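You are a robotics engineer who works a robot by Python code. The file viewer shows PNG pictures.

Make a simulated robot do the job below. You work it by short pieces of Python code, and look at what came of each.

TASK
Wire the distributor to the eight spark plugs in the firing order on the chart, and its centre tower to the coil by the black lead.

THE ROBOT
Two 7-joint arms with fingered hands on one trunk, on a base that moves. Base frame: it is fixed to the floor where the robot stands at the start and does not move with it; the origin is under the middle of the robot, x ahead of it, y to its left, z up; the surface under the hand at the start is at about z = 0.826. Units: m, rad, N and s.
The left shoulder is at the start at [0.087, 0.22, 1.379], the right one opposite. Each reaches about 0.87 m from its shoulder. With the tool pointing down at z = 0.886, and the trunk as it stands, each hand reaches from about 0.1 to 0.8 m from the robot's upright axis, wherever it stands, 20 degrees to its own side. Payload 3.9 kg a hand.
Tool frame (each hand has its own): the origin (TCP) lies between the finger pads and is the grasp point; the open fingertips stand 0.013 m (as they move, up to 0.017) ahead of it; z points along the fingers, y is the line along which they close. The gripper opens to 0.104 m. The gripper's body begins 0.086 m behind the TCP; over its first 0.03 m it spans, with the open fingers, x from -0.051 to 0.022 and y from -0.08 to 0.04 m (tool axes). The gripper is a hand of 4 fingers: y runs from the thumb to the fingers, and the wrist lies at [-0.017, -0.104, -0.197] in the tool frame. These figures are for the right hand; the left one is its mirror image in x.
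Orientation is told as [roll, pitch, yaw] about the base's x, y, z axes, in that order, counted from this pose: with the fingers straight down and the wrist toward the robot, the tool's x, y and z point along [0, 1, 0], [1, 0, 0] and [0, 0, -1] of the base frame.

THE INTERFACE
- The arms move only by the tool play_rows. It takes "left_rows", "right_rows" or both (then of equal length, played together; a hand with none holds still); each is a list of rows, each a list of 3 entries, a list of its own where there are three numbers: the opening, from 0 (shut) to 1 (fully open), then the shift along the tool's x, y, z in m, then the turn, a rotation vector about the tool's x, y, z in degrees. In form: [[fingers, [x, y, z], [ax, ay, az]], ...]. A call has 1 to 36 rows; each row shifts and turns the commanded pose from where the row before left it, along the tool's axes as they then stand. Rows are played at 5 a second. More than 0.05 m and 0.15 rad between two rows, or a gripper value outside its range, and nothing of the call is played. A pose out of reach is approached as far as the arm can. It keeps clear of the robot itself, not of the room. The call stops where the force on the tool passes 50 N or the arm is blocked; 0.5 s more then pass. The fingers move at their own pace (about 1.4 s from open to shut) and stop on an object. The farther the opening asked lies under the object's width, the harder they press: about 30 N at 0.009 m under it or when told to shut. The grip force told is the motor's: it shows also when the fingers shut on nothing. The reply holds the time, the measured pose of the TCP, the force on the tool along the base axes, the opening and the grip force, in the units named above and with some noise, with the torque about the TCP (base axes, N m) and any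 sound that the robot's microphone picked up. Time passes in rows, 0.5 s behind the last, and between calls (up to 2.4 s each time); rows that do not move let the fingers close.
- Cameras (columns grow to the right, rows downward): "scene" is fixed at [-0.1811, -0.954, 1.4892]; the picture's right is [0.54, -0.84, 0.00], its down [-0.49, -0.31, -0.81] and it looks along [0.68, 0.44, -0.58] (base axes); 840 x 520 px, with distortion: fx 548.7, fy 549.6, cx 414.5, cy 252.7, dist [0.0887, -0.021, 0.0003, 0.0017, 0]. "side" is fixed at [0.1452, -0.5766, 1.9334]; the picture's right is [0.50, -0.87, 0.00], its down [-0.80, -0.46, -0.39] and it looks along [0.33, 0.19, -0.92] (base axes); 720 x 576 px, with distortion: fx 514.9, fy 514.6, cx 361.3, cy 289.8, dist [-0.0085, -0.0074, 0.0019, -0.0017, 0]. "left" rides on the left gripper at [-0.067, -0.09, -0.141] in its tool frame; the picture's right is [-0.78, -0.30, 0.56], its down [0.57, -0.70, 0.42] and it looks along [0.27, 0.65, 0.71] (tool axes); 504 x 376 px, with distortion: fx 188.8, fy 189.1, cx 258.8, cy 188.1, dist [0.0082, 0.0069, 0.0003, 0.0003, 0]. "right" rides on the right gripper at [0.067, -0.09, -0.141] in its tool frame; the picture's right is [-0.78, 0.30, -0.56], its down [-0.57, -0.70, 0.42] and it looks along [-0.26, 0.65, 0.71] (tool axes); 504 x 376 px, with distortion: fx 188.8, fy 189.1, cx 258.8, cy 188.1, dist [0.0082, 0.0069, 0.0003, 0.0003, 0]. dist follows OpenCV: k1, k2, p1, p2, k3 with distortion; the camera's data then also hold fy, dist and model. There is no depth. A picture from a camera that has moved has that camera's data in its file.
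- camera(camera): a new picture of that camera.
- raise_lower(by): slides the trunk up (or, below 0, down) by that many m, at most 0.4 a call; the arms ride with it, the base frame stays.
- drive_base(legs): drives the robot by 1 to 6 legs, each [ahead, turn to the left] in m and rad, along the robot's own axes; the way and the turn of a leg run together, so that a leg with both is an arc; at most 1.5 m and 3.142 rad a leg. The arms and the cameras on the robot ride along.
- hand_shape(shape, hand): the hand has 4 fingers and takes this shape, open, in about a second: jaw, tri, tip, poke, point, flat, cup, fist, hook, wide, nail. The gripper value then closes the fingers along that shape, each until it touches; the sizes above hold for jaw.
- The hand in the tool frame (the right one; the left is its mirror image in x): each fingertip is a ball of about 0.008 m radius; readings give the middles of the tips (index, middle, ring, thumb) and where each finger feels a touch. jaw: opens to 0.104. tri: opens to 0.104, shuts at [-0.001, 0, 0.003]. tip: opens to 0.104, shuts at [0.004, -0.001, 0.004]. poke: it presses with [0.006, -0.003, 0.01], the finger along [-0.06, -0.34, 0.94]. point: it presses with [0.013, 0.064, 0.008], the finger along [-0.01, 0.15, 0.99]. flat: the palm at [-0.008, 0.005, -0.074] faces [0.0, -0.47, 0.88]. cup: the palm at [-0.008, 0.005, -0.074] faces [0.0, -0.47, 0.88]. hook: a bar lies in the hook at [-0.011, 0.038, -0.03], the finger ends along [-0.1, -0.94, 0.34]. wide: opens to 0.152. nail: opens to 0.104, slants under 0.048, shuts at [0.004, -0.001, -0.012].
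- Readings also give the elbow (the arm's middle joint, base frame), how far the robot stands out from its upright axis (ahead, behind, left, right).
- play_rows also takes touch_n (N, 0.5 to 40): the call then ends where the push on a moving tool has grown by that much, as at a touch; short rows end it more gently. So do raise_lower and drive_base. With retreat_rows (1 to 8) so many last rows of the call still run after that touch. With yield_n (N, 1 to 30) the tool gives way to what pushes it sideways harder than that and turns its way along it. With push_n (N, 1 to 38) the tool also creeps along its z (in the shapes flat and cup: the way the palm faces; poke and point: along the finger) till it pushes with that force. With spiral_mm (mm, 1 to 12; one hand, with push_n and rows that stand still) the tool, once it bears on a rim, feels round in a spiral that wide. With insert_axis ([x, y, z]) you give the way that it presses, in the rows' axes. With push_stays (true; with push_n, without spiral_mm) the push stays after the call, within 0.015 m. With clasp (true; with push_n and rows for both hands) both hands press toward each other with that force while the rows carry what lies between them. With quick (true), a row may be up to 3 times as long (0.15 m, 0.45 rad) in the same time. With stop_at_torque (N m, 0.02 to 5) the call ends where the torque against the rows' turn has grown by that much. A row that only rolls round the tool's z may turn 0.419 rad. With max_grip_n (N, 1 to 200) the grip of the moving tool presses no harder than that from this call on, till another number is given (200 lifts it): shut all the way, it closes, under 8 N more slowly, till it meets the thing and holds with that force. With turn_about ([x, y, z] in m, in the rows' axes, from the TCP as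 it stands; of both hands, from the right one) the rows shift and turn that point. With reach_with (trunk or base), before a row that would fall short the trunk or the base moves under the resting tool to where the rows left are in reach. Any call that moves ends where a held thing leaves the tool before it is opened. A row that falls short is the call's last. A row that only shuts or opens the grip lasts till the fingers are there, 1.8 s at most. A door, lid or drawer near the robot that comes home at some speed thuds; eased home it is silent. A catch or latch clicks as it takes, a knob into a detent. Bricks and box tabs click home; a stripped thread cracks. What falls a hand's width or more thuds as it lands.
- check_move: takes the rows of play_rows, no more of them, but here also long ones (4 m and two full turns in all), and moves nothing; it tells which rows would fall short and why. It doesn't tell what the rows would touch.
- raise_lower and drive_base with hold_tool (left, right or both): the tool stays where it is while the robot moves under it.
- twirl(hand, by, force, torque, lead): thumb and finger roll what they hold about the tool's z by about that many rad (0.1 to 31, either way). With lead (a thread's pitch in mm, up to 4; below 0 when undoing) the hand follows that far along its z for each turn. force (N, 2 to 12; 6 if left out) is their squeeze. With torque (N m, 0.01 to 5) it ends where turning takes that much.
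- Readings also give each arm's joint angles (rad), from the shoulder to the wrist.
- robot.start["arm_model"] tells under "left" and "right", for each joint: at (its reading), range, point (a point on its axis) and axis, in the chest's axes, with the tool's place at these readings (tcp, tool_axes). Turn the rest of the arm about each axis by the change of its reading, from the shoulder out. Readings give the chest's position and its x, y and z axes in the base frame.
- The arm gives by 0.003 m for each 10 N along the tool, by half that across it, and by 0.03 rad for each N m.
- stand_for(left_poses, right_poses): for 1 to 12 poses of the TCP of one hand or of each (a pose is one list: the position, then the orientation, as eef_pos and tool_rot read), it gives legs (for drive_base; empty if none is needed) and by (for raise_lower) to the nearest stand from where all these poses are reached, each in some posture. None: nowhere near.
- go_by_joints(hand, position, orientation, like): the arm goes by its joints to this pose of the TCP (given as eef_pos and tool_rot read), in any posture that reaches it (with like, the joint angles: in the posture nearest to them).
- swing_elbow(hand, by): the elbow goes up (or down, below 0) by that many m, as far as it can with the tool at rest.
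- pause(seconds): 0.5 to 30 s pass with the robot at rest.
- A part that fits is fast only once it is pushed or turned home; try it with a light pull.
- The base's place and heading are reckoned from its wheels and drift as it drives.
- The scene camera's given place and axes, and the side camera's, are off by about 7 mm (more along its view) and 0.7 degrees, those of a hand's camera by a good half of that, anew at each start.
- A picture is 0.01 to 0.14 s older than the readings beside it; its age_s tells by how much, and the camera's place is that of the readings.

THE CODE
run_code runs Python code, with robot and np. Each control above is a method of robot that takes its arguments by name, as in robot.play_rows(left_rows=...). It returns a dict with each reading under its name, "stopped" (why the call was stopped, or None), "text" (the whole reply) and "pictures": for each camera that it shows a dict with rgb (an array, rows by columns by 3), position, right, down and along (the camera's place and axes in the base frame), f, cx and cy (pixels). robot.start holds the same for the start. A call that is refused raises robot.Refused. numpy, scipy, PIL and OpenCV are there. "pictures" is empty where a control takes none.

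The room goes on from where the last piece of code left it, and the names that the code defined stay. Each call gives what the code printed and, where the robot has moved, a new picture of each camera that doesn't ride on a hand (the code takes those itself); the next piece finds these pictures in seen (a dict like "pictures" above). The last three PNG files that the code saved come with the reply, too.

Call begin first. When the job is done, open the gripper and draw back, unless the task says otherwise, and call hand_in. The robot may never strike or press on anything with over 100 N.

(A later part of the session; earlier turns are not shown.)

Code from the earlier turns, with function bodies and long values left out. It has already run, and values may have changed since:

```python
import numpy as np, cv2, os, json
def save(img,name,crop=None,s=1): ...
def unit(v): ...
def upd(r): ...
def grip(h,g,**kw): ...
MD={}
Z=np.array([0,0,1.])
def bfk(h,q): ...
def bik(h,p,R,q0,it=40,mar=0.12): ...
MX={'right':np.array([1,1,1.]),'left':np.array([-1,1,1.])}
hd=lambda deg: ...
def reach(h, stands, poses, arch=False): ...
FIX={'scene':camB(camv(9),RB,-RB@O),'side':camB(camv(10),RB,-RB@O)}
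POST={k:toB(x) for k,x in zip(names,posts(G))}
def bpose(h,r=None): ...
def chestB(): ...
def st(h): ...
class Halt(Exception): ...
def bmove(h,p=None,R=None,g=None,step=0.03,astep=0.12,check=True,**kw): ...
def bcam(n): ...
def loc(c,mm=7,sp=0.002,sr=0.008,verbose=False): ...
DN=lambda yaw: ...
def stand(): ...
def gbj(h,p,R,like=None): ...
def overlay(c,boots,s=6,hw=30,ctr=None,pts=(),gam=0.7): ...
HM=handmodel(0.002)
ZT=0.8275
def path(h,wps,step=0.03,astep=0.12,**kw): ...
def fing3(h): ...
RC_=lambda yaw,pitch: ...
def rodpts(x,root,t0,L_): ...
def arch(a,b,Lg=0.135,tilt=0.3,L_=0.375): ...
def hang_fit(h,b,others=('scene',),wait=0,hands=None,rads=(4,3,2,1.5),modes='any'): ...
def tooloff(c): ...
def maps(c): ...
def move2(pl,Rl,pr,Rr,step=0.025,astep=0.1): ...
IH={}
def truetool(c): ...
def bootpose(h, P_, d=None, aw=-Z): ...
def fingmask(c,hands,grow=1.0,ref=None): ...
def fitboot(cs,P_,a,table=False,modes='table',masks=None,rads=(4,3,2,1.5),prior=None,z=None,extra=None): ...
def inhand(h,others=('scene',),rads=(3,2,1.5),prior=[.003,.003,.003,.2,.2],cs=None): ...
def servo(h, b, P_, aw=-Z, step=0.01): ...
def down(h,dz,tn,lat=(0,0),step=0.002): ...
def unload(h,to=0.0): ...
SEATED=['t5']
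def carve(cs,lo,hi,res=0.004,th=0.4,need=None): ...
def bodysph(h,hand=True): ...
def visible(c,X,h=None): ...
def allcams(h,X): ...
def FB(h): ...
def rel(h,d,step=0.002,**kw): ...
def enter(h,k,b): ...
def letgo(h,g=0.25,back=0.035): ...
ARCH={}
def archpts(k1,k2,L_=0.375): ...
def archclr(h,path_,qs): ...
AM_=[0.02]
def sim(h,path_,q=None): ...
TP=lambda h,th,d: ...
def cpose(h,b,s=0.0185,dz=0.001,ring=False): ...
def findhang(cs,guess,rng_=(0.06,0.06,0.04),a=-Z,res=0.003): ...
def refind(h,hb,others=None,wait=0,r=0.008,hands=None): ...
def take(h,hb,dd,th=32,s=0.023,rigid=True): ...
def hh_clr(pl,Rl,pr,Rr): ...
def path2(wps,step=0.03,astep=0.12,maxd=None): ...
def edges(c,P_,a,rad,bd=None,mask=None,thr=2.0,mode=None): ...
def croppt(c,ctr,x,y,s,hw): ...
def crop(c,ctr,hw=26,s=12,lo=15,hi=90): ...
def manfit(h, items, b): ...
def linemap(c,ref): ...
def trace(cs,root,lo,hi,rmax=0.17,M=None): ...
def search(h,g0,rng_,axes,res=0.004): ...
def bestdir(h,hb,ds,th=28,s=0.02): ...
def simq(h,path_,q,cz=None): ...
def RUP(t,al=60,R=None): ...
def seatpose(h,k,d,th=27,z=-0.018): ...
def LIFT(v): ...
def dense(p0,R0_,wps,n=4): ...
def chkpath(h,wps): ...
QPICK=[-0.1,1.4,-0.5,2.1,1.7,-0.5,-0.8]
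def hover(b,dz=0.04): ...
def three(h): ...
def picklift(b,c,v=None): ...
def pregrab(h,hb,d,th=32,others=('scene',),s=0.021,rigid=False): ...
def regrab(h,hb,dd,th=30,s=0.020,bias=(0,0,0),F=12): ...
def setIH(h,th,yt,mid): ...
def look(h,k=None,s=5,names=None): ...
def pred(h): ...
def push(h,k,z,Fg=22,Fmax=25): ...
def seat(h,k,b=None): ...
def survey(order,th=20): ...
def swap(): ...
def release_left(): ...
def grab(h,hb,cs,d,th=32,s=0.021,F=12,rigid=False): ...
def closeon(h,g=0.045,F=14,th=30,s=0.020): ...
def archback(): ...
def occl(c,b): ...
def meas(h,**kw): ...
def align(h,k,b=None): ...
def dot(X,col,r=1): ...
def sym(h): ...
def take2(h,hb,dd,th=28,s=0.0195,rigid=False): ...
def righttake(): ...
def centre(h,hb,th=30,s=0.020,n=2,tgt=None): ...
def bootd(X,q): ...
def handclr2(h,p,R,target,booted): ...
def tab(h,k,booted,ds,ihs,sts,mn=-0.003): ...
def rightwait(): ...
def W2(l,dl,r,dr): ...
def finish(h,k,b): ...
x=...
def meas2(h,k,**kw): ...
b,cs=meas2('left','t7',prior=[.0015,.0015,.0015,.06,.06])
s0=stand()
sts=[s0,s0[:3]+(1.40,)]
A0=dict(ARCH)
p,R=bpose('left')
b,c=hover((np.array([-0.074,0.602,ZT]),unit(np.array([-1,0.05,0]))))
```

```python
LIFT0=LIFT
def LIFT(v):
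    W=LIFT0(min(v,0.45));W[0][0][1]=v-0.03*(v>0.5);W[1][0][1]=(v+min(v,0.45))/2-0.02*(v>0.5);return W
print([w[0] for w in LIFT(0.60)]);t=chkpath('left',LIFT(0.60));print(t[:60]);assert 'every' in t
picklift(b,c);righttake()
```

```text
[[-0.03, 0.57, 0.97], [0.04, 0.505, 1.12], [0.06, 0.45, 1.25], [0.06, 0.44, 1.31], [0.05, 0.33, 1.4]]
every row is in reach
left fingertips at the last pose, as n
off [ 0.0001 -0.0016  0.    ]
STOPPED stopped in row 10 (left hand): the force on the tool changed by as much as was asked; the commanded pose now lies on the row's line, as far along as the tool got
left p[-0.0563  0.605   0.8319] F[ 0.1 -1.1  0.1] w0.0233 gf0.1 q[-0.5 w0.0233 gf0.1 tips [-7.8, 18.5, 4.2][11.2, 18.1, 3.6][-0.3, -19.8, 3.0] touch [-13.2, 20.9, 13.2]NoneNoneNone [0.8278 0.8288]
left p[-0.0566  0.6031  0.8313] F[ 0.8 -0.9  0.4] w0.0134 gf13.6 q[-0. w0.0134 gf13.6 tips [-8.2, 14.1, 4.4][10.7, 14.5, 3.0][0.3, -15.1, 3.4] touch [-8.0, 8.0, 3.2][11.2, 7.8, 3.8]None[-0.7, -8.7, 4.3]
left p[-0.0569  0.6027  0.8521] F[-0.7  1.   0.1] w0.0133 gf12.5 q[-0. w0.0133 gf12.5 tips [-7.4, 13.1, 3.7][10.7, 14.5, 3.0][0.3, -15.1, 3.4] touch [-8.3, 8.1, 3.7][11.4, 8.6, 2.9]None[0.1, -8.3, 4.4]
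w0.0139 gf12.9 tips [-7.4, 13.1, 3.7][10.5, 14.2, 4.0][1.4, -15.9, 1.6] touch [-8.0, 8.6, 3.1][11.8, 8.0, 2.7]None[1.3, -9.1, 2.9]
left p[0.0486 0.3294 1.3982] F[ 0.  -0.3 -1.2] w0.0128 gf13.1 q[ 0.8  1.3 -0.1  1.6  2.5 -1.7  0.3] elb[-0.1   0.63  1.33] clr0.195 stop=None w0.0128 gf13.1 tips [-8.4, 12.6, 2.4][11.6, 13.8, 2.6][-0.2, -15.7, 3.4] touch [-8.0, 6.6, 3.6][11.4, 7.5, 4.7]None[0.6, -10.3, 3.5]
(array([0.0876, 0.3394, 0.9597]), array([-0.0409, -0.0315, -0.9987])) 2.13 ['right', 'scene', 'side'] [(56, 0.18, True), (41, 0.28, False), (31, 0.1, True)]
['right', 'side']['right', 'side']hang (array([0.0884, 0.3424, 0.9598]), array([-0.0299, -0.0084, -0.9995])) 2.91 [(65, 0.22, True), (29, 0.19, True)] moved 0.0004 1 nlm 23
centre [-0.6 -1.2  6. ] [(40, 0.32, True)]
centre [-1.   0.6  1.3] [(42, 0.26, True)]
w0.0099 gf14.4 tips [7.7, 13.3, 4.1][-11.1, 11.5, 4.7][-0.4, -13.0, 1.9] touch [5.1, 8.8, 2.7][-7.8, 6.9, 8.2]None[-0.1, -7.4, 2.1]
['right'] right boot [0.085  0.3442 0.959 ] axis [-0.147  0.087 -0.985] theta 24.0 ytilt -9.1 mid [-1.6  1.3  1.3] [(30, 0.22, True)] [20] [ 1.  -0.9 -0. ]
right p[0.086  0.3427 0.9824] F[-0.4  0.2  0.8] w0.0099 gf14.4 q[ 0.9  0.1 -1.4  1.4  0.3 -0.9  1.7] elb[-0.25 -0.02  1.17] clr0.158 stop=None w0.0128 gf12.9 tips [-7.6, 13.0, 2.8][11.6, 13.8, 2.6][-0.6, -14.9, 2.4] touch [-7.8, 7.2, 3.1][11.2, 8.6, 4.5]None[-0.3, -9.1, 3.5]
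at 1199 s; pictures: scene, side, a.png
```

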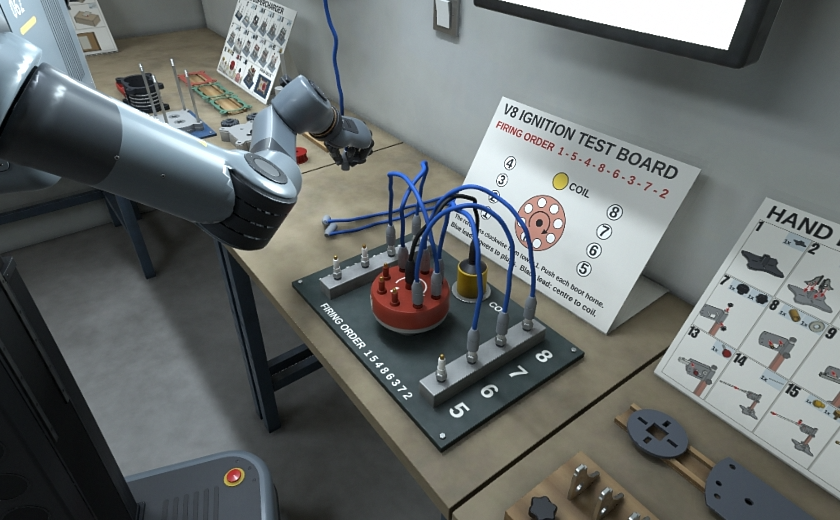

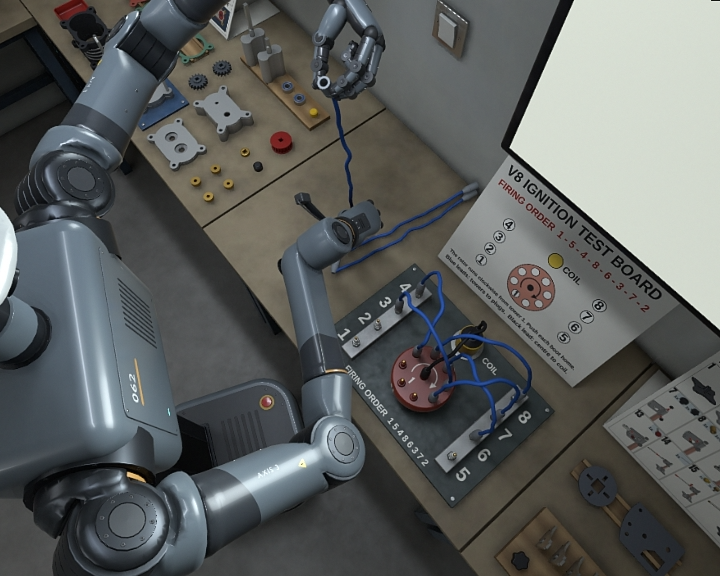

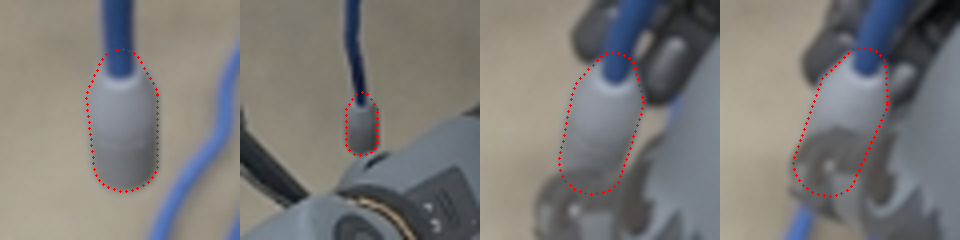

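```python
swap()
if not three('right'): raise Halt('right grip')
hb=release_left();take2('left',(hb[0],-Z),-110,th=33,s=0.019);print(st('left'),fing3('right'))
archback()
def curih(h):
    ih=IH[h];a=ih[1]*MX[h];return (round(float(np.degrees(np.arctan2(-a[0],a[2]))),1),round(float(np.degrees(np.arcsin(a[1]))),1),tuple((ih[0]-0.021*ih[1])*MX[h]*1000))
tab('left','t2',SEATED,list(range(-50,6,5)),[curih('left')],[stand()],mn=-0.004)
```

```text
w0.0135 gf12.7 tips [-8.2, 12.9, 4.0][10.8, 14.2, 3.3][0.8, -15.2, 2.4] touch [-7.7, 8.3, 2.6][10.7, 7.4, 4.2]None[1.7, -9.0, 2.8]
w0.0095 gf13.9 tips [8.1, 11.6, 4.1][-11.1, 11.5, 4.7][0.6, -14.7, 2.6] touch [4.6, 7.9, 2.4][-7.5, 7.1, 7.7]None[1.0, -8.1, 2.4]
w0.0137 gf13.2 tips [-8.2, 12.9, 4.0][11.1, 13.2, 3.0][-0.4, -15.1, 2.2] touch [-8.1, 7.6, 3.0][10.3, 8.1, 3.4]None[-0.5, -8.6, 2.8]
w0.0103 gf13.8 tips [8.1, 11.6, 4.1][-10.2, 12.3, 3.1][-0.2, -12.8, 2.2] touch [5.4, 8.8, 2.3][-8.4, 7.4, 6.4]None[0.5, -6.8, 1.9]
['right', 'side'] right boot [0.0868 0.2953 1.4109] axis [ 0.398 -0.178  0.9  ] theta 24.1 ytilt -9.1 mid [-1.6  1.5  1.3] [(31, 0.76, True), (47, 0.56, True)] [0, None] [-0.2 -0.7 -0.1]
[]
left p[0.0598 0.4305 1.0304] F[ 0.4  0.6 -0.1] w0.0413 gf0.1 q[-0.8  1.6  0.2  2.2  1.2 -0.2  0.9] elb[-0.27  0.73  1.37] clr0.260 stop=None w0.0111 gf13.8 tips [8.1, 11.6, 4.1][-11.1, 11.0, 3.6][-0.2, -12.8, 2.2] touch [4.7, 7.4, 2.1][-7.8, 7.6, 4.6]None[-0.4, -7.6, 2.4]
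(array([0.0438, 0.3087, 0.9578]), array([ 0.0007, -0.0122, -0.9999])) 2.74 ['left', 'scene', 'side'] [(55, 0.37, True), (41, 0.17, True), (30, 0.1, True)]
['left', 'scene', 'side']['left', 'scene', 'side']hang (array([0.0425, 0.3087, 0.9576]), array([-0.0004,  0.0137, -0.9999])) 2.75 [(67, 0.35, True), (41, 0.18, True), (29, 0.28, True)] moved 0.0003 1 nlm 42
centre [-3.3  3.7  4.1] [(41, 0.33, True), (41, 0.15, True)]
centre [-1.3  0.9  2.5] [(42, 0.29, True), (41, 0.18, True)]
w0.0127 gf9.8 tips [-7.6, 14.1, 3.1][11.3, 12.9, 4.0][-0.3, -12.8, 1.5] touch [-4.5, 8.8, 0.7][8.3, 8.5, 4.7]None[-0.8, -7.5, 2.6]
['left', 'scene'] left boot [0.0421 0.305  0.9585] axis [-0.081 -0.121 -0.989] theta 25.0 ytilt -2.1 mid [-0.2  1.9  1. ] [(33, 0.26, True), (35, 0.27, True)] [51, None] [0.3 0.  0.5]
left p[0.0415 0.3092 0.9808] F[-0.4  0.1  0. ] w0.0127 gf9.8 q[-0.2  1.2 -0.4  2.2  0.8 -0.5  1. ] elb[-0.25  0.7   1.23] clr0.204 stop=None w0.0112 gf14.1 tips [7.9, 12.9, 2.6][-11.1, 11.0, 3.6][-0.2, -12.8, 2.2] touch [5.0, 8.6, 1.8][-8.0, 6.4, 4.2]None[0.4, -7.4, 2.0]
left p[0.06   0.3301 1.0808] F[-0.6 -0.1  0.8] w0.0098 gf14.6 q[-0.1  1.4 -0.2  2.4  0.7 -0.9  1.2] elb[-0.22  0.71  1.28] clr0.282 stop=None w0.0098 gf14.6 tips [-8.2, 13.0, 4.2][11.3, 11.6, 3.3][-0.3, -12.8, 1.5] touch [-5.5, 9.4, 2.1][7.7, 7.3, 4.8]None[-0.6, -7.4, 3.4]
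['left', 'scene', 'right'] left boot [0.0607 0.3318 1.0569] axis [-0.046  0.104 -0.994] theta 20.3 ytilt -3.8 mid [0.2 1.6 2.1] [(39, 0.26, True), (29, 0.1, True), (43, 0.3, True)] [45, None, 19] [-0.2  0.4  0.2]
right p[0.1104 0.1102 1.2096] F[ 0.3 -0.8  0.4] w0.0103 gf14.2 q[ 1.5  0.8 -1.3  1.9  1.1 -1.1  1.3] elb[-0.26 -0.17  1.39] clr0.155 stop=None w0.0103 gf14.2 tips [7.4, 11.7, 3.9][-11.2, 13.2, 3.8][-0.2, -12.8, 2.2] touch [4.8, 9.0, 1.3][-7.8, 7.2, 5.0]None[-0.5, -7.1, 2.7]
['right', 'scene'] right boot [0.1099 0.1062 1.1865] axis [-0.115 -0.117 -0.986] theta 17.3 ytilt -6.5 mid [-1.4  1.7  1.4] [(33, 0.15, True), (47, 0.16, True)] [19, None] [-0.7  0.6  0.2]
t2 left (20.3, -3.8) -50 2 ('t3', 3) [0.005 0.131] [0.15]
t2 left (20.3, -3.8) -45 3 ('t1', 24) [0.007 0.124] [0.07]
t2 left (20.3, -3.8) -40 2 ('t1', 24) [0.009 0.117] [-0.01]
t2 left (20.3, -3.8) -35 3 ('t1', 24) [0.011 0.109] [0.34]
t2 left (20.3, -3.8) -30 3 ('t1', 24) [0.013 0.102] [0.31]
t2 left (20.3, -3.8) -25 4 ('t1', 24) [0.015 0.094] [0.28]
t2 left (20.3, -3.8) -20 5 ('t1', 24) [0.017 0.086] [0.26]
t2 left (20.3, -3.8) -15 7 ('t1', 24) [0.014 0.077] [0.23]
t2 left (20.3, -3.8) -10 8 ('t1', 25) [0.006 0.069] [0.21]
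t2 left (20.3, -3.8) -5 10 ('t1', 25) [-0.004  0.06 ] [0.19]
t2 left (20.3, -3.8) 0 9 ('c', 26) [-0.012  0.051] [0.17]
t2 left (20.3, -3.8) 5 7 ('c', 26) [-0.014  0.042] [0.15]
at 1229 s; pictures: scene, side, b.png, a.png
```

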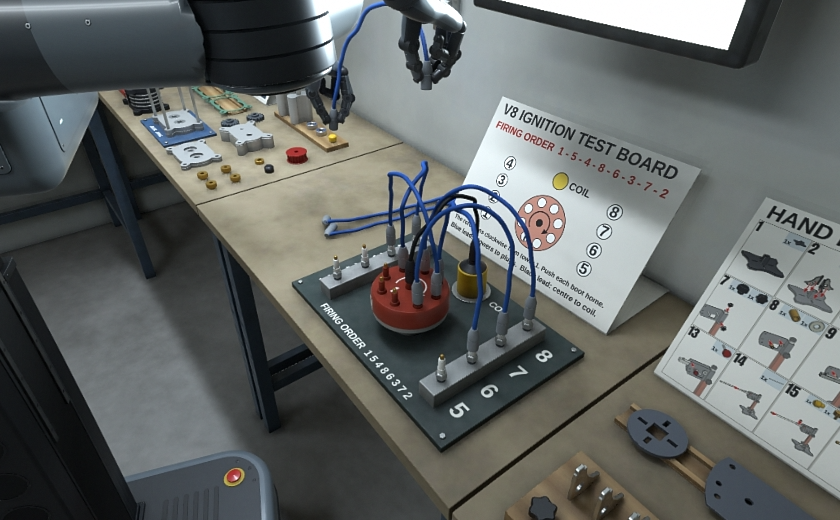

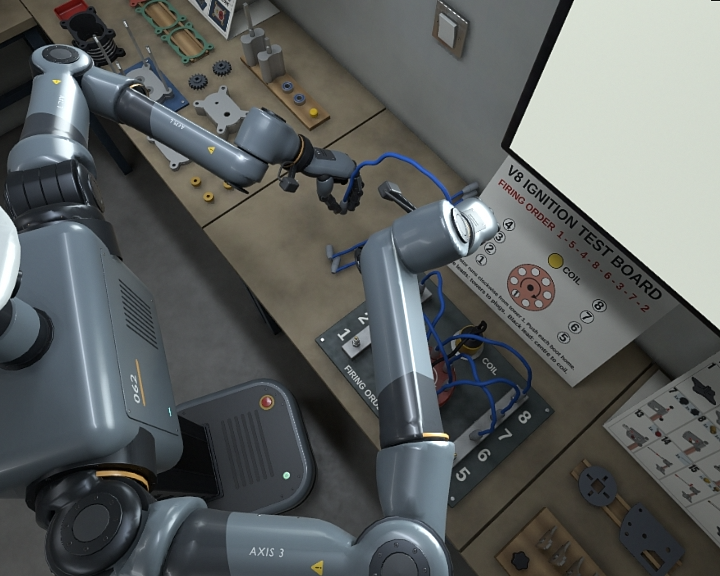

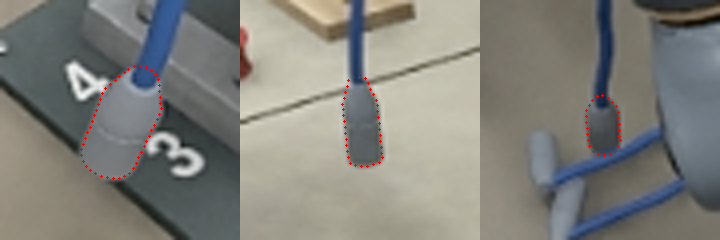

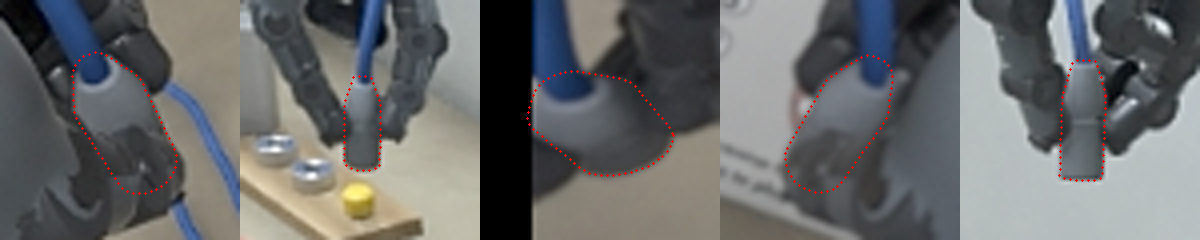

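```python
AM_[0]=-0.015
path2([(*bootpose('left',[-0.03,0.2,1.05],hd(-90)),[0.09,0.01,1.20],TP('right',5,95)),(*bootpose('left',[-0.05,0.09,1.02],hd(-50)),[0.08,-0.06,1.19],TP('right',0,110))],step=0.02,maxd=0.31)
path2([(*bootpose('left',[-0.04,0.055,0.975],hd(-22)),[0.07,-0.07,1.18],TP('right',-5,120)),(*bootpose('left',POST['t2']+[-0.004,0.002,0.025],hd(-20)),[0.07,-0.07,1.17],TP('right',-8,120))],step=0.015,maxd=0.31)
print(st('left'),fing3('left'));print(st('right'),fing3('right'))
b,cs=meas('left');save(np.hstack([overlay(c,[b],4,30,pts=[POST['t2']]) for c in cs]),'a.png');save(np.hstack([cs[0]['rgb'],bcam('right')['rgb']]),'b.png',s=1.5)
```

```text
Traceback (most recent call last):
  File "code171", line 3, in <module>
    path2([(*bootpose('left',[-0.04,0.055,0.975],hd(-22)),[0.07,-0.07,1.18],TP('right',-5,120)),(*bootpose('left',POST['t2']+[-0.004,0.002,0.025],hd(-20)),[0.07,-0.07,1.17],TP('right',-8,120))],step=0.015,maxd=0.31)
    ~~~~~^^^^^^^^^^^^^^^^^^^^^^^^^^^^^^^^^^^^^^^^^^^^^^^^^^^^^^^^^^^^^^^^^^^^^^^^^^^^^^^^^^^^^^^^^^^^^^^^^^^^^^^^^^^^^^^^^^^^^^^^^^^^^^^^^^^^^^^^^^^^^^^^^^^^^^^^^^^^^^^^^^^^^^^^^^^^^^^^^^^^^^^^^^^^^^^^^^^^^^^^^^^^^^
  File "code72", line 17, in path2
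    if 'every row' not in t: raise Halt('not moved: '+t)
                             ^^^^^^^^^^^^^^^^^^^^^^^^^^^
Halt: not moved: left hand would fall short: row 1, 2, 3, 4, 5, 6, 7 (row 1: the arm would meet the robot's body; short by 0.005 m and 0.035 rad; another posture of the arm reaches the last pose; with reach_with the robot looks for a place from which the rows are in reach)
at 1232 s; pictures: scene, side
```

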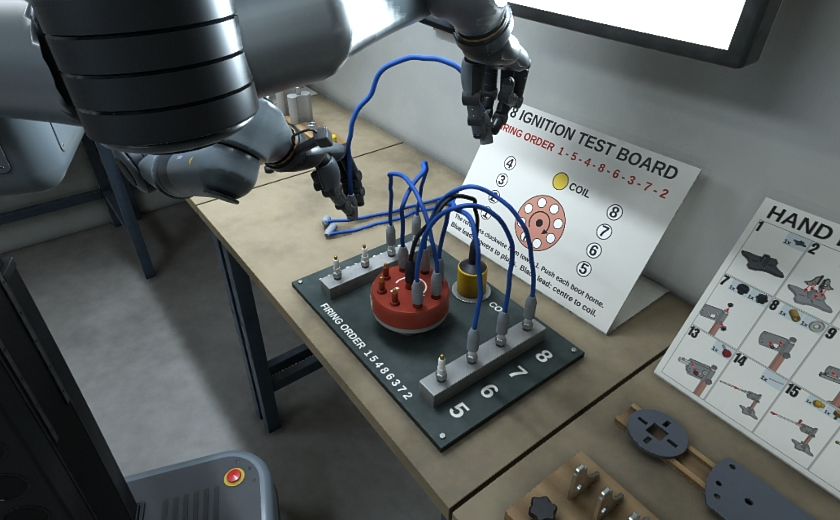

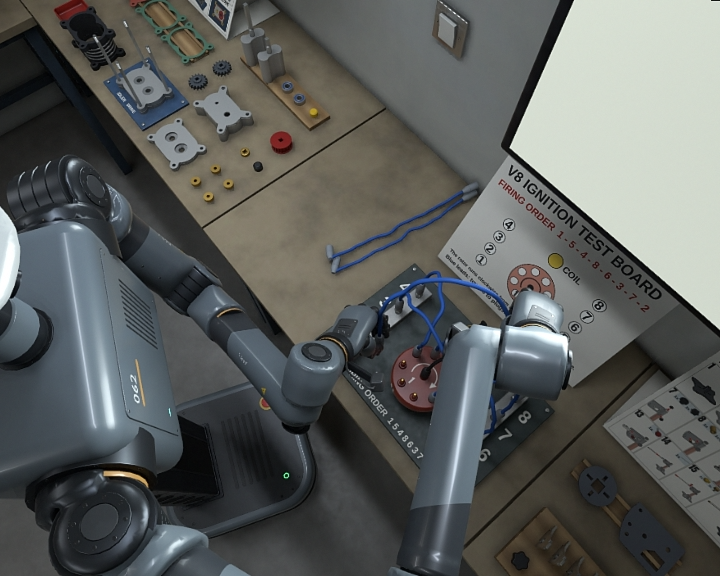

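```python
print(st('left'))
W=[bootpose('left',[-0.04,0.055,0.975],hd(-25)),bootpose('left',POST['t2']+[-0.004,0.002,0.025],hd(-22)),bootpose('left',POST['t2']+[0,0,-0.021],hd(-22))]
print(reach('left',[stand()],W)[1][0].round(1))
r=upd(robot.swing_elbow(hand='left',by=0.12));print(r['text'][-300:]);print(st('left'),fing3('left'));print(chkpath('left',W)[:400])
```

```text
left p[-0.051   0.0884  1.0414] F[ 1.3 -0.4 -0.5] w0.0099 gf14.0 q[ 0.3 -0.  -1.   1.8 -0.7 -2.   1.9] elb[-0.26  0.38  1.06] clr0.179 stop=None
[[ 1.5  0.1 -1.7  1.3 -2.   1.8 -0.1]
 [ 1.5  0.1 -1.7  1.1 -2.   1.8 -0.1]
 [ 1.4  0.  -1.7  1.  -2.   1.7 -0.1]]
_elbow: [0.0111, -0.6618, 1.3903]
trunk travel left (down, up): [-0.793, 0.147]
robot x, y, heading: [0.0649, -0.1474, -0.707]
stands out: [0.687, 0.235, 0.286, 0.493]
chest position: [0.0654, -0.1515, 1.3401]
chest axes: [[0.7597, -0.6502, -0.0001], [0.6502, 0.7597, -0.0002], [0.0002, 0.0001, 1.0]]
left p[-0.051   0.0883  1.0413] F[ 0.5 -0.5 -0.9] w0.0099 gf13.7 q[ 0.3 -0.  -1.   1.8 -0.7 -2.   1.9] elb[-0.26  0.38  1.06] clr0.180 stop=None w0.0099 gf13.7 tips [-8.2, 13.0, 4.2][11.1, 12.2, 2.8][-0.3, -12.8, 1.5] touch [-5.0, 9.2, 2.1][7.9, 8.2, 4.9]None[0.5, -7.6, 2.2]
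left hand would fall short: row 1, 2, 3 (row 1: the arm would meet the robot's body; short by 0.048 m and 0.384 rad; the last pose is in reach with the trunk moved by 0.05 m; with reach_with the robot looks for a place from which the rows are in reach)
left fingertips at the last pose, as now bent (base frame): [[0.429, -0.51, 0.938], [0.415, -0.498, 0.933], [0.371, -0.486, 0.989], [0.406, -0.524,
at 1233 s; pictures: scene, side
```

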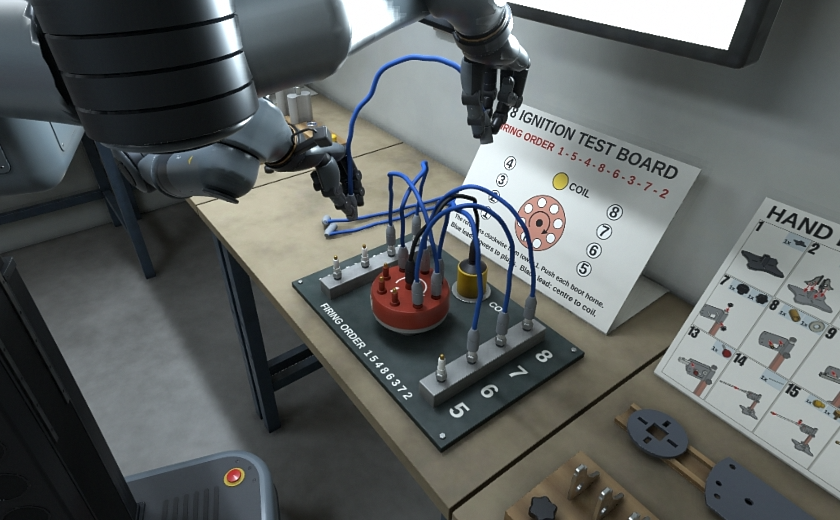

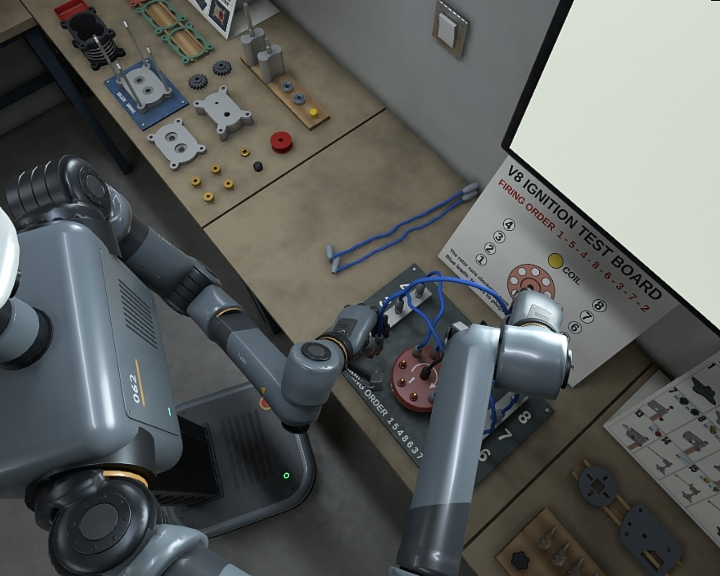

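```python
def nullscan(h,p,R,cz=None,fam=-1):
    c,Rc=chestB();c=c.copy()
    if cz: c[2]=cz
    out=[];rs=np.random.RandomState(0);m=MD[h]
    n=300;q0=rs.uniform(m['lo'],m['hi'],(n,7));q0[:,5]=fam*np.abs(q0[:,5])
    q,e=bik(h,np.tile(Rc.T@(p-c),(n,1)),np.tile(Rc.T@R,(n,1,1)),q0);k=(e<1.5e-3)&(q[:,5]*fam>0);q=q[k]
    if not len(q): return print('none')
    P_,R_,pts,_=bfk(h,q);el=pts[:,3]@Rc.T+c;jm=np.minimum(q-m['lo'],m['hi']-q).min(1);last=None
    for i in np.argsort(el[:,2]):
        if last is None or el[i,2]-last>0.025: print('  elb',el[i].round(2),q[i].round(2),round(jm[i],2));last=el[i,2]
for d in(-22,-35,-48):
    for z in(0.025,-0.02):
        print(d,z);nullscan('left',*bootpose('left',POST['t2']+[0,0,z],hd(d)))
```

```text
-22 0.025
  elb [-0.07  0.28  1.31] [ 1.5   0.13 -1.78  1.52  1.26 -1.83 -2.88] 0.12
  elb [-0.08  0.26  1.33] [ 1.6   0.11 -1.86  1.52  1.37 -1.74 -2.86] 0.14
  elb [-0.09  0.25  1.36] [ 1.72  0.07 -1.95  1.52  1.5  -1.64 -2.85] 0.15
  elb [-0.11  0.23  1.39] [ 1.86 -0.   -2.06  1.52  1.66 -1.49 -2.85] 0.15
  elb [-0.15  0.2   1.42] [ 2.04 -0.12 -2.19  1.5   1.88 -1.32 -2.88] 0.12
-22 -0.02
  elb [-0.09  0.27  1.29] [ 1.45  0.05 -1.87  1.41  1.24 -1.75 -2.88] 0.12
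  elb [-0.1   0.24  1.33] [ 1.62 -0.01 -2.01  1.41  1.45 -1.6  -2.85] 0.15
  elb [-0.12  0.22  1.35] [ 1.75 -0.07 -2.11  1.41  1.61 -1.47 -2.85] 0.16
  elb [-0.16  0.19  1.38] [ 1.94 -0.22 -2.28  1.39  1.88 -1.28 -2.88] 0.12
-35 0.025
none
-35 -0.02
  elb [-0.27  0.32  1.08] [ 0.33 -0.25 -0.89  1.24 -0.66 -1.85  2.31] 0.15
  elb [-0.1   0.23  1.36] [ 1.76  0.   -2.14  1.58  1.41 -1.41 -2.88] 0.12
  elb [-0.16  0.19  1.4 ] [ 2.02 -0.19 -2.32  1.56  1.72 -1.14 -2.88] 0.12
-48 0.025
  elb [-0.28  0.34  1.07] [ 0.26 -0.19 -0.9   1.48 -0.72 -1.8   2.02] 0.21
-48 -0.02
  elb [-0.28  0.35  1.07] [ 0.23 -0.18 -0.9   1.38 -0.73 -1.7   2.1 ] 0.22
  elb [-0.18  0.37  1.1 ] [ 0.56  0.09 -1.23  1.49 -0.18 -1.89  2.43] 0.12
  elb [-0.1   0.37  1.17] [ 0.93  0.24 -1.54  1.6   0.33 -1.89  2.8 ] 0.12
  elb [-0.12  0.22  1.4 ] [ 1.93 -0.04 -2.28  1.72  1.35 -1.18 -2.88] 0.12
  elb [-0.19  0.18  1.43] [ 2.18 -0.27 -2.42  1.7   1.63 -0.89 -2.86] 0.13
at 1233 s; pictures: none, as the robot has not moved
```

```python
b,cs=meas('left')
for d in(-55,-50,-46,-42,-38):
    W=[bootpose('left',[-0.035,0.06,0.975],hd(-50)),bootpose('left',POST['t2']+[-0.003,0.003,0.025],hd(d)),bootpose('left',POST['t2']+[0,0,-0.021],hd(d))]
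    print(d,handclr2('left',*W[2],'t2',SEATED),chkpath('left',W).split('\n')[0][:220])
```

```text
['left', 'scene', 'right'] left boot [-0.0512  0.0859  1.0173] axis [-0.079 -0.128 -0.989] theta 17.7 ytilt -12.1 mid [-0.8  2.4  2.6] [(46, 0.25, True), (37, 0.24, True), (45, 0.37, True)] [40, None, 37] [-0.6  0.   0.9]
-55 (np.float64(-0.0005462952308976643), 't1', 25) every row is in reach
-50 (np.float64(-0.001856927952712084), 't1', 25) every row is in reach
-46 (np.float64(-0.0025237926474917724), 't1', 25) every row is in reach
-42 (np.float64(-0.002814227468738978), 't1', 25) left hand would fall short: row 2 (row 2: the arm would meet the robot's body; short by 0.013 m and 0.07 rad; another posture of the arm reaches the last pose; with reach_with the robot looks for a place from which the r
-38 (np.float64(-0.0027224203665121615), 't1', 25) left hand would fall short: row 2, 3 (row 2: the arm would meet the robot's body; short by 0.019 m and 0.157 rad; another posture of the arm reaches the last pose; with reach_with the robot looks for a place from which t
at 1233 s; pictures: scene, side
```

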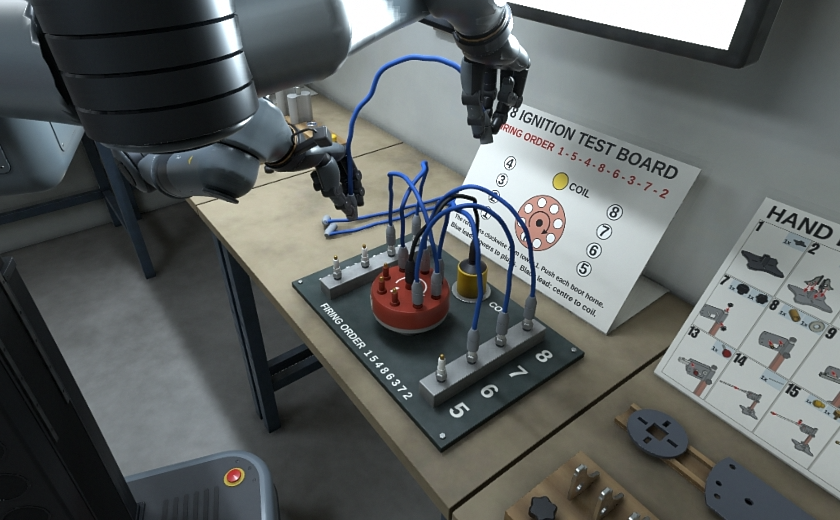

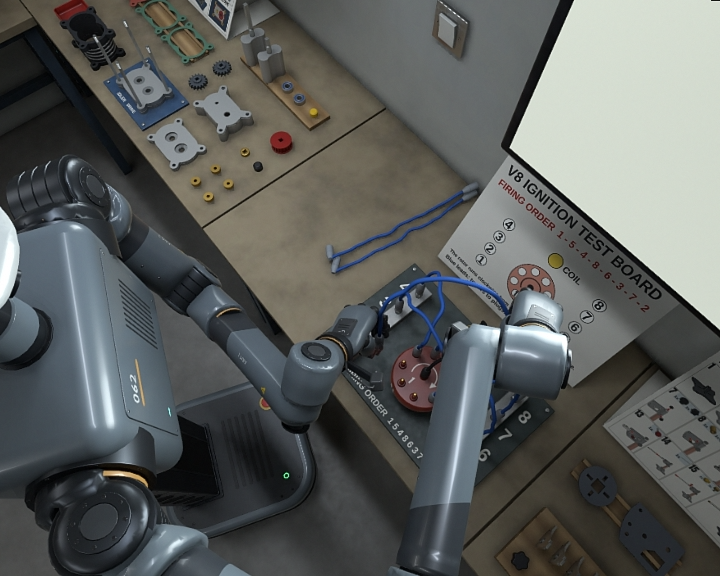

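```python
print(HM[23:29].round(4));ih0=IH['left']
for yt in(-12,-8,-4,0):
    setIH('left',17.7,yt,(-0.8,2.4,2.6));print(yt,' '.join('%d:%.1f%s'%(d,(x:=handclr2('left',*bootpose('left',POST['t2']+[0,0,-0.018],hd(d)),'t2',SEATED))[0]*1000,x[1]) for d in range(-90,-39,5)))
IH['left']=ih0
```

```text
[[ 0.0009 -0.0188 -0.0016  0.0086]
 [ 0.0012 -0.021  -0.0065  0.0093]
 [ 0.0016 -0.0233 -0.0114  0.0099]
 [ 0.002  -0.0256 -0.0163  0.0105]
 [ 0.002  -0.0256 -0.0163  0.0105]
 [ 0.0024 -0.0279 -0.0249  0.0111]]
-12 -90:-2.4t3 -85:-2.4t3 -80:-1.8t3 -75:-0.8t3 -70:0.5t3 -65:0.6t3 -60:1.0t3 -55:1.1t1 -50:0.1t1 -45:-0.3t1 -40:-0.3t1
-8 -90:-5.3t3 -85:-5.3t3 -80:-4.4t3 -75:-2.9t3 -70:-1.1t3 -65:-0.8t3 -60:-0.2t3 -55:0.7t3 -50:1.3t1 -45:0.9t1 -40:1.0t1
-4 -90:-8.1t3 -85:-8.0t3 -80:-6.6t3 -75:-4.6t3 -70:-2.6t3 -65:-2.3t3 -60:-1.5t3 -55:-0.3t3 -50:0.8t3 -45:2.1t3 -40:2.4t1
0 -90:-10.7t3 -85:-10.4t3 -80:-8.3t3 -75:-5.7t3 -70:-4.2t3 -65:-3.5t3 -60:-2.6t3 -55:-1.3t3 -50:0.1t3 -45:1.5t3 -40:3.1t3
at 1233 s; pictures: none, as the robot has not moved
```

```python
path2([(*bootpose('left',[-0.035,0.06,0.975],hd(-52)),[0.06,-0.08,1.18],TP('right',-5,115)),(*bootpose('left',POST['t2']+[-0.003,0.003,0.022],hd(-52)),[0.05,-0.09,1.17],TP('right',-8,112))],step=0.015,maxd=0.31)
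print(st('left'),fing3('left'));print(st('right'),fing3('right'))
b,cs=meas('left');save(np.hstack([overlay(c,[b],4,30,pts=[POST['t2']]) for c in cs]),'a.png');save(np.hstack([cs[0]['rgb'],bcam('right')['rgb']]),'b.png',s=1.5)
```

```text
left p[-0.0255  0.046   0.9814] F[-0.   0.9 -0.8] w0.0099 gf13.9 q[ 0.5 -0.  -1.1  1.5 -0.5 -2.   2.1] elb[-0.21  0.36  1.09] clr0.134 stop=None w0.0099 gf13.9 tips [-8.2, 13.0, 4.2][11.1, 12.2, 2.8][-0.3, -12.8, 1.5] touch [-5.5, 8.8, 2.6][8.1, 8.1, 5.3]None[0.1, -6.8, 1.6]
right p[ 0.0512 -0.0913  1.1701] F[-0.3 -0.4 -0.2] w0.0088 gf13.5 q[ 1.4  1.3 -1.3  2.   1.3 -0.8  0.3] elb[-0.38 -0.25  1.39] clr0.205 stop=None w0.0088 gf13.5 tips [7.4, 11.7, 3.9][-11.5, 12.4, 4.6][0.4, -13.3, 2.0] touch [5.7, 8.2, 2.4][-8.0, 8.0, 4.4]None[0.2, -6.5, 2.3]
['left', 'scene'] left boot [-0.0226  0.0475  0.9595] axis [ 0.046  0.087 -0.995] theta 20.1 ytilt -6.9 mid [0.5 1.2 1.6] [(43, 0.27, True), (32, 0.2, True)] [24, None] [ 0.   1.4 -0.3]
at 1234 s; pictures: scene, side, a.png, b.png
```

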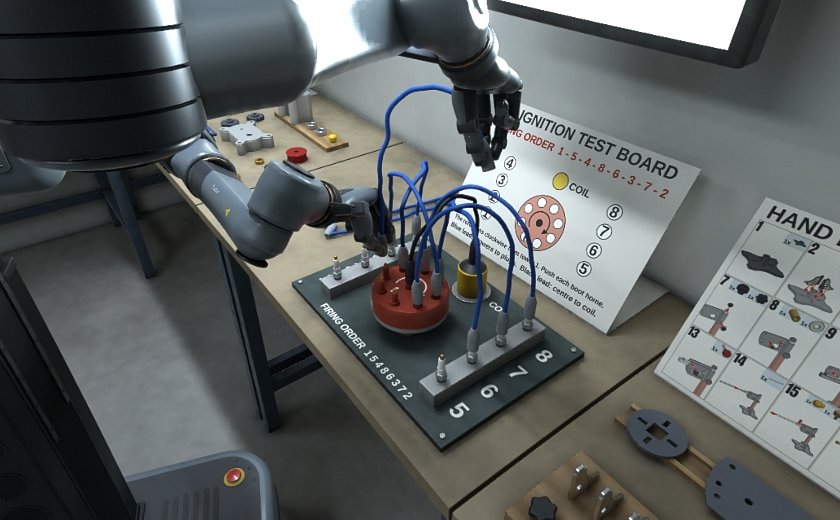

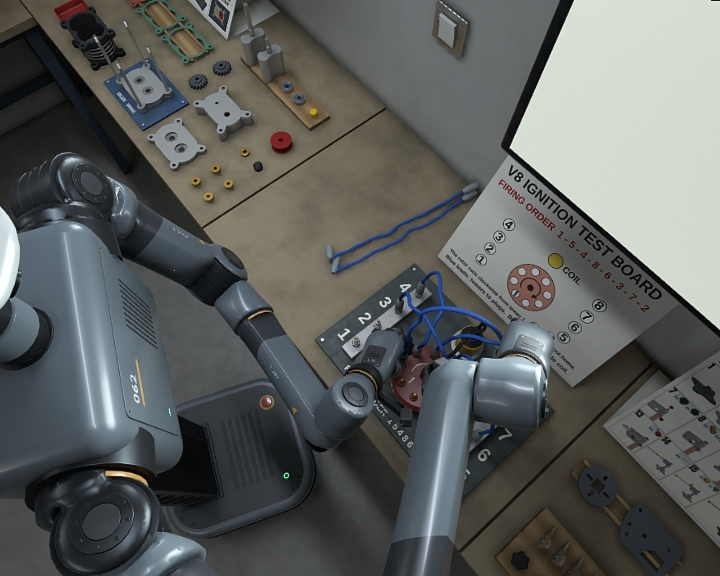

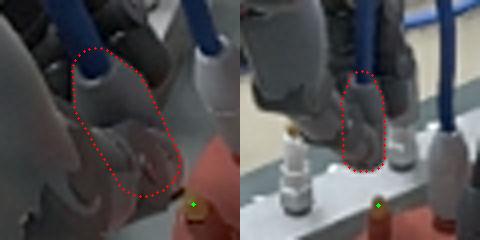

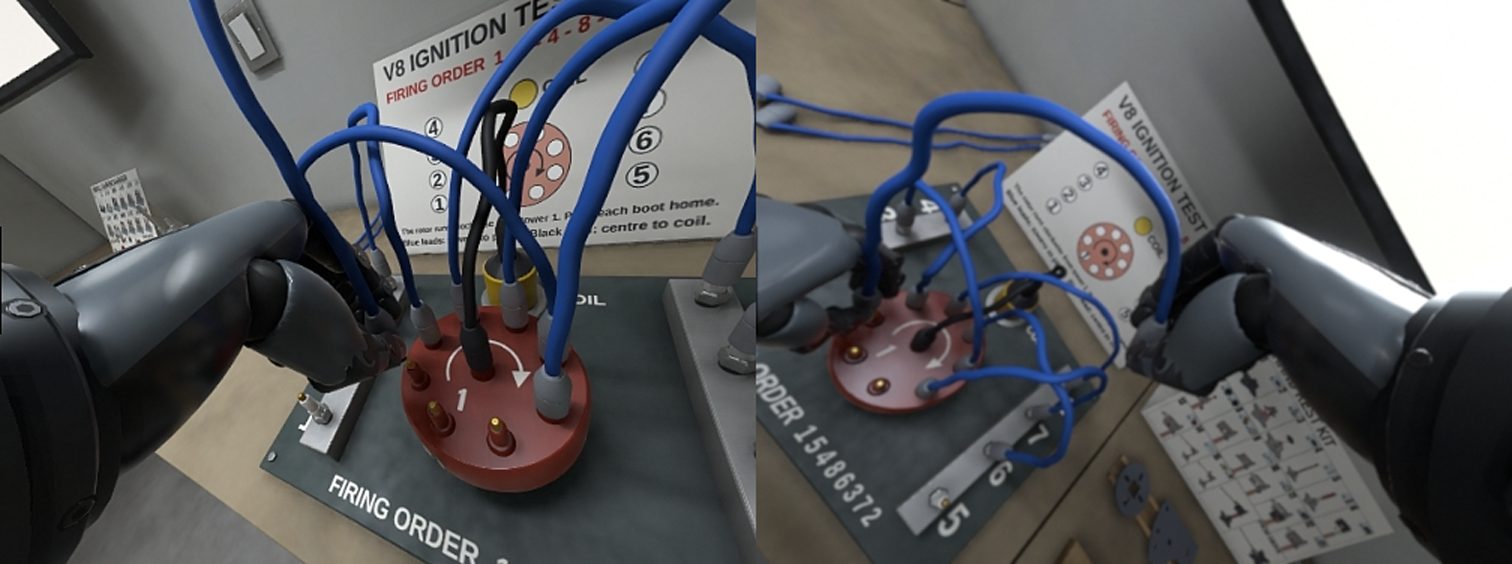

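```python
W=[bootpose('left',POST['t2']+[0,0,0.013],hd(-48)),bootpose('left',POST['t2']+[0,0,-0.021],hd(-48))];t=chkpath('left',W).split('\n')[0];print(t[:200],handclr2('left',*W[1],'t2',SEATED))
assert 'every' in t
off=tooloff(cs[0])[0];bmove('left',W[0][0]-off,W[0][1],step=0.005,check=False)
def meas3(h,k,names,**kw):
    cs=[bcam(n) if n in FIX else loc(bcam(n)) for n in [h]+list(names)];b,cs=inhand(h,cs=cs,**kw);print(' off',(b[0]-POST[k]).round(4));save(np.hstack([overlay(c,[b],5,32,pts=[POST[k]]) for c in cs]),'b.png');return b,cs
b,cs=meas3('left','t2',['scene','right'],prior=[.0015,.0015,.0015,.06,.06]);print(st('left'),fing3('left'))
```

```text
every row is in reach (np.float64(0.0005009087238302384), 't1', 25)
left boot [-0.0182  0.0453  0.9463] axis [-0.026 -0.037 -0.999] theta 19.6 ytilt -9.2 mid [-0.4  2.   2.4] [(44, 0.24, True), (34, 0.16, True), (32, 0.3, True)] [24, None, 33] [-0.4  0.4  0.6]
 off [0.0002 0.001  0.0109]
left p[-0.0189  0.045   0.9692] F[ 0.6  0.7 -0.4] w0.0099 gf13.5 q[ 0.4 -0.  -1.1  1.5 -0.4 -1.9  2.2] elb[-0.21  0.36  1.08] clr0.124 stop=None w0.0099 gf13.5 tips [-8.2, 13.0, 4.2][11.1, 12.2, 2.8][-0.3, -12.8, 1.5] touch [-5.2, 8.9, 2.1][7.4, 7.4, 4.9]None[0.1, -7.5, 2.0]
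at 1235 s; pictures: scene, side, b.png
```

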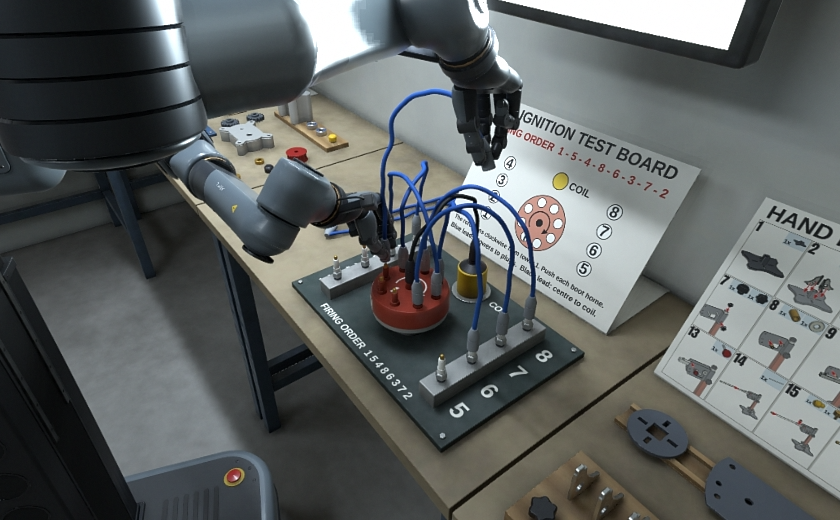

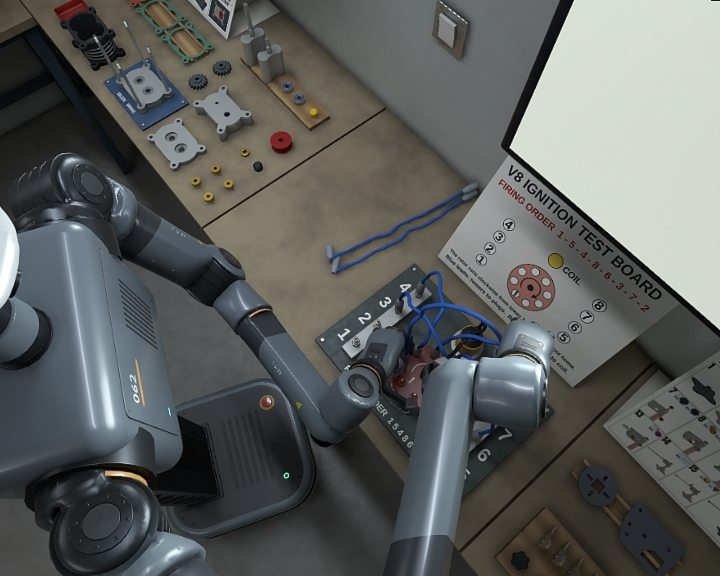

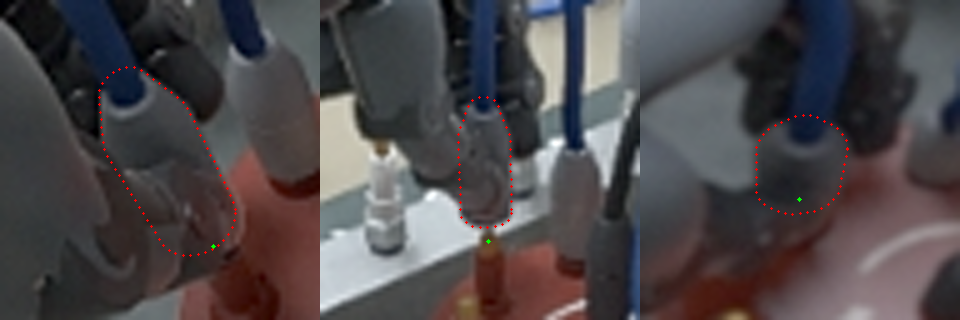

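```python
finish('left','t2',b);print(fing3('right'))
```

```text
handclr (np.float64(0.0014377609043420593), 't3', 2)
entered to -0.0080 [-0.6 -1.8 -0.6] []
 push z -0.0122 [-1.2 -1.8  7.6] []
 push z -0.0124 [-0.7 -1.8 12.2] []
 push z -0.0178 [ 0.  -1.5 11.5] ['heard: snap']
 unload [-1.3 -0.3  1.1]
 pull [-1.8  1.6 -3.8] rise 0.0004 unload [ 1.5 -2.3  0.5]
w0.0081 gf22.1 tips [-7.9, 11.8, 4.2][10.6, 10.9, 3.7][0.0, -12.8, 2.2] touch [-5.0, 9.2, 2.1][7.9, 7.5, 7.3]None[0.2, -7.6, 2.6]
w0.0089 gf14.2 tips [7.4, 11.7, 3.9][-11.4, 11.4, 4.0][0.1, -12.9, 1.7] touch [4.8, 8.9, 1.9][-8.2, 6.6, 5.4]None[-0.4, -6.6, 2.7]
at 1249 s; pictures: scene, side, a.png
```

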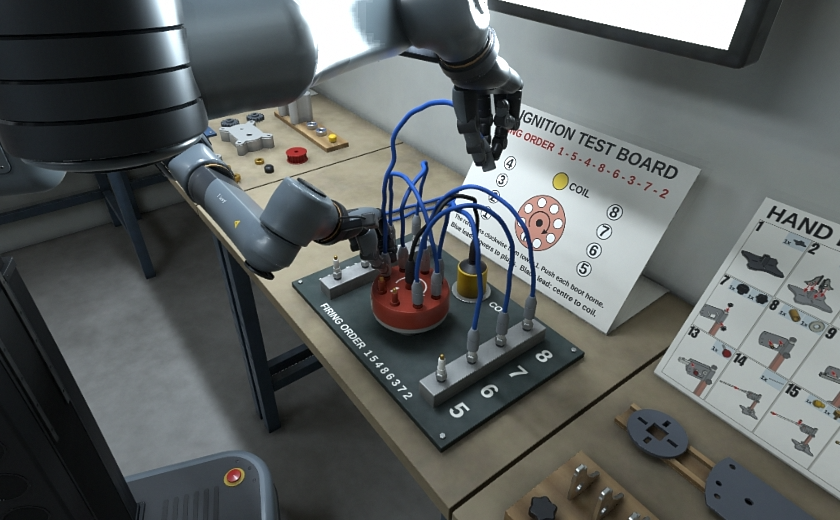

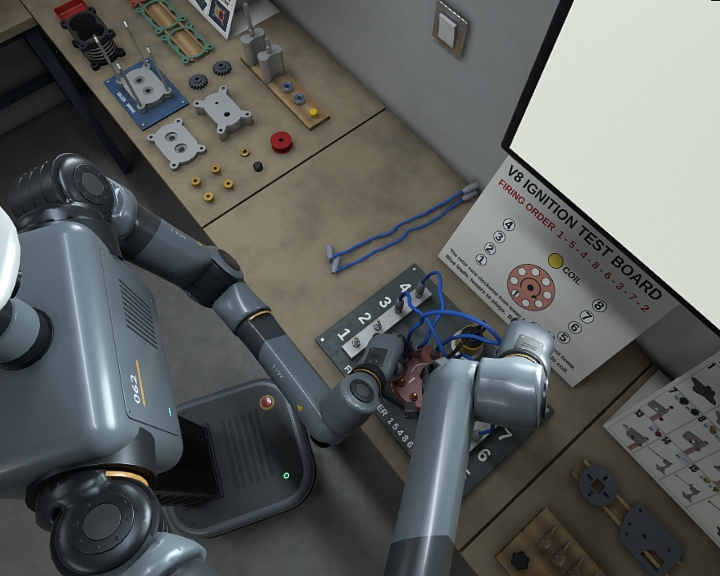

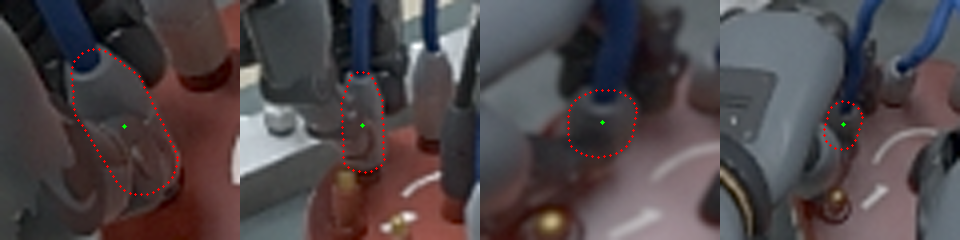

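```python
def easeoff(h,d,g=0.16):
    grip(h,g);p,R=bpose(h);print(fing3(h),FB(h).round(1))
    r,_=rel(h,-0.03*R[:,2]-0.010*hd(d),0.005,touch_n=3.5);print(st(h))
    if r['stopped']: raise Halt('touch')
easeoff('left',-48)
p,R=bpose('left');path('left',[(p+[-0.02,0.025,0.015],R),([-0.06,0.12,1.0],TP('left',25,-85))],0.02);print(st('left'))
b,cs=meas('right')
path('right',[bootpose('right',[-0.03,-0.14,1.14],hd(90)),bootpose('right',[-0.065,-0.16,1.03],hd(78)),bootpose('right',POST['p5']+[-0.003,-0.003,0.028],hd(75))],0.015);print(st('right'),fing3('right'))
b,cs=meas('right');save(np.hstack([overlay(c,[b],4,30,pts=[POST['p5']]) for c in cs]),'a.png');print(handclr2('right',*bootpose('right',POST['p5']+[0,0,-0.018]),'p5',SEATED))
```

```text
w0.0155 gf0.0 tips [-7.9, 17.1, 3.7][10.9, 15.7, 3.7][0.0, -17.1, 3.6] touch NoneNoneNoneNone [0.5 0.3 0. ]
left p[-0.0369  0.0576  0.9687] F[ 0.5 -0.4  0.4] w0.0169 gf0.0 q[ 0.4  0.  -1.1  1.6 -0.5 -1.9  2.2] elb[-0.22  0.37  1.08] clr0.130 stop=None
left p[-0.0604  0.1197  1.0006] F[-0.2 -0.2 -0.8] w0.0171 gf0.0 q[ 0.2  0.6 -1.1  2.2 -0.3 -1.5  1.8] elb[-0.21  0.54  1.09] clr0.161 stop=None
['right', 'scene'] right boot [ 0.0523 -0.1034  1.1504] axis [-0.018 -0.498 -0.867] theta 19.8 ytilt -11.4 mid [-0.8 -0.7  2. ] [(41, 0.38, True), (44, 0.23, False)] [37, None] [ 0.4  1.7 -2.1]
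right p[-0.0597 -0.1532  0.9576] F[-0.7  0.6  0.4] w0.009 gf14.1 q[ 0.2  1.3 -0.9  1.9  0.1 -0.3  1.5] elb[-0.53 -0.24  1.25] clr0.125 stop=None w0.009 gf14.1 tips [7.4, 11.7, 3.9][-11.4, 11.4, 4.0][0.1, -14.0, 2.8] touch [5.4, 7.7, 2.3][-7.1, 7.0, 4.6]None[0.1, -9.2, 2.6]
['right'] right boot [-0.0606 -0.1531  0.9323] axis [-0.098  0.041 -0.994] theta 18.7 ytilt -17.4 mid [-2.7 -0.3  5.2] [(34, 0.25, True)] [25] [-0.6  0.3 -0. ]
(np.float64(0.023933748387392786), 'p6', 9)
at 1259 s; pictures: scene, side, a.png
```

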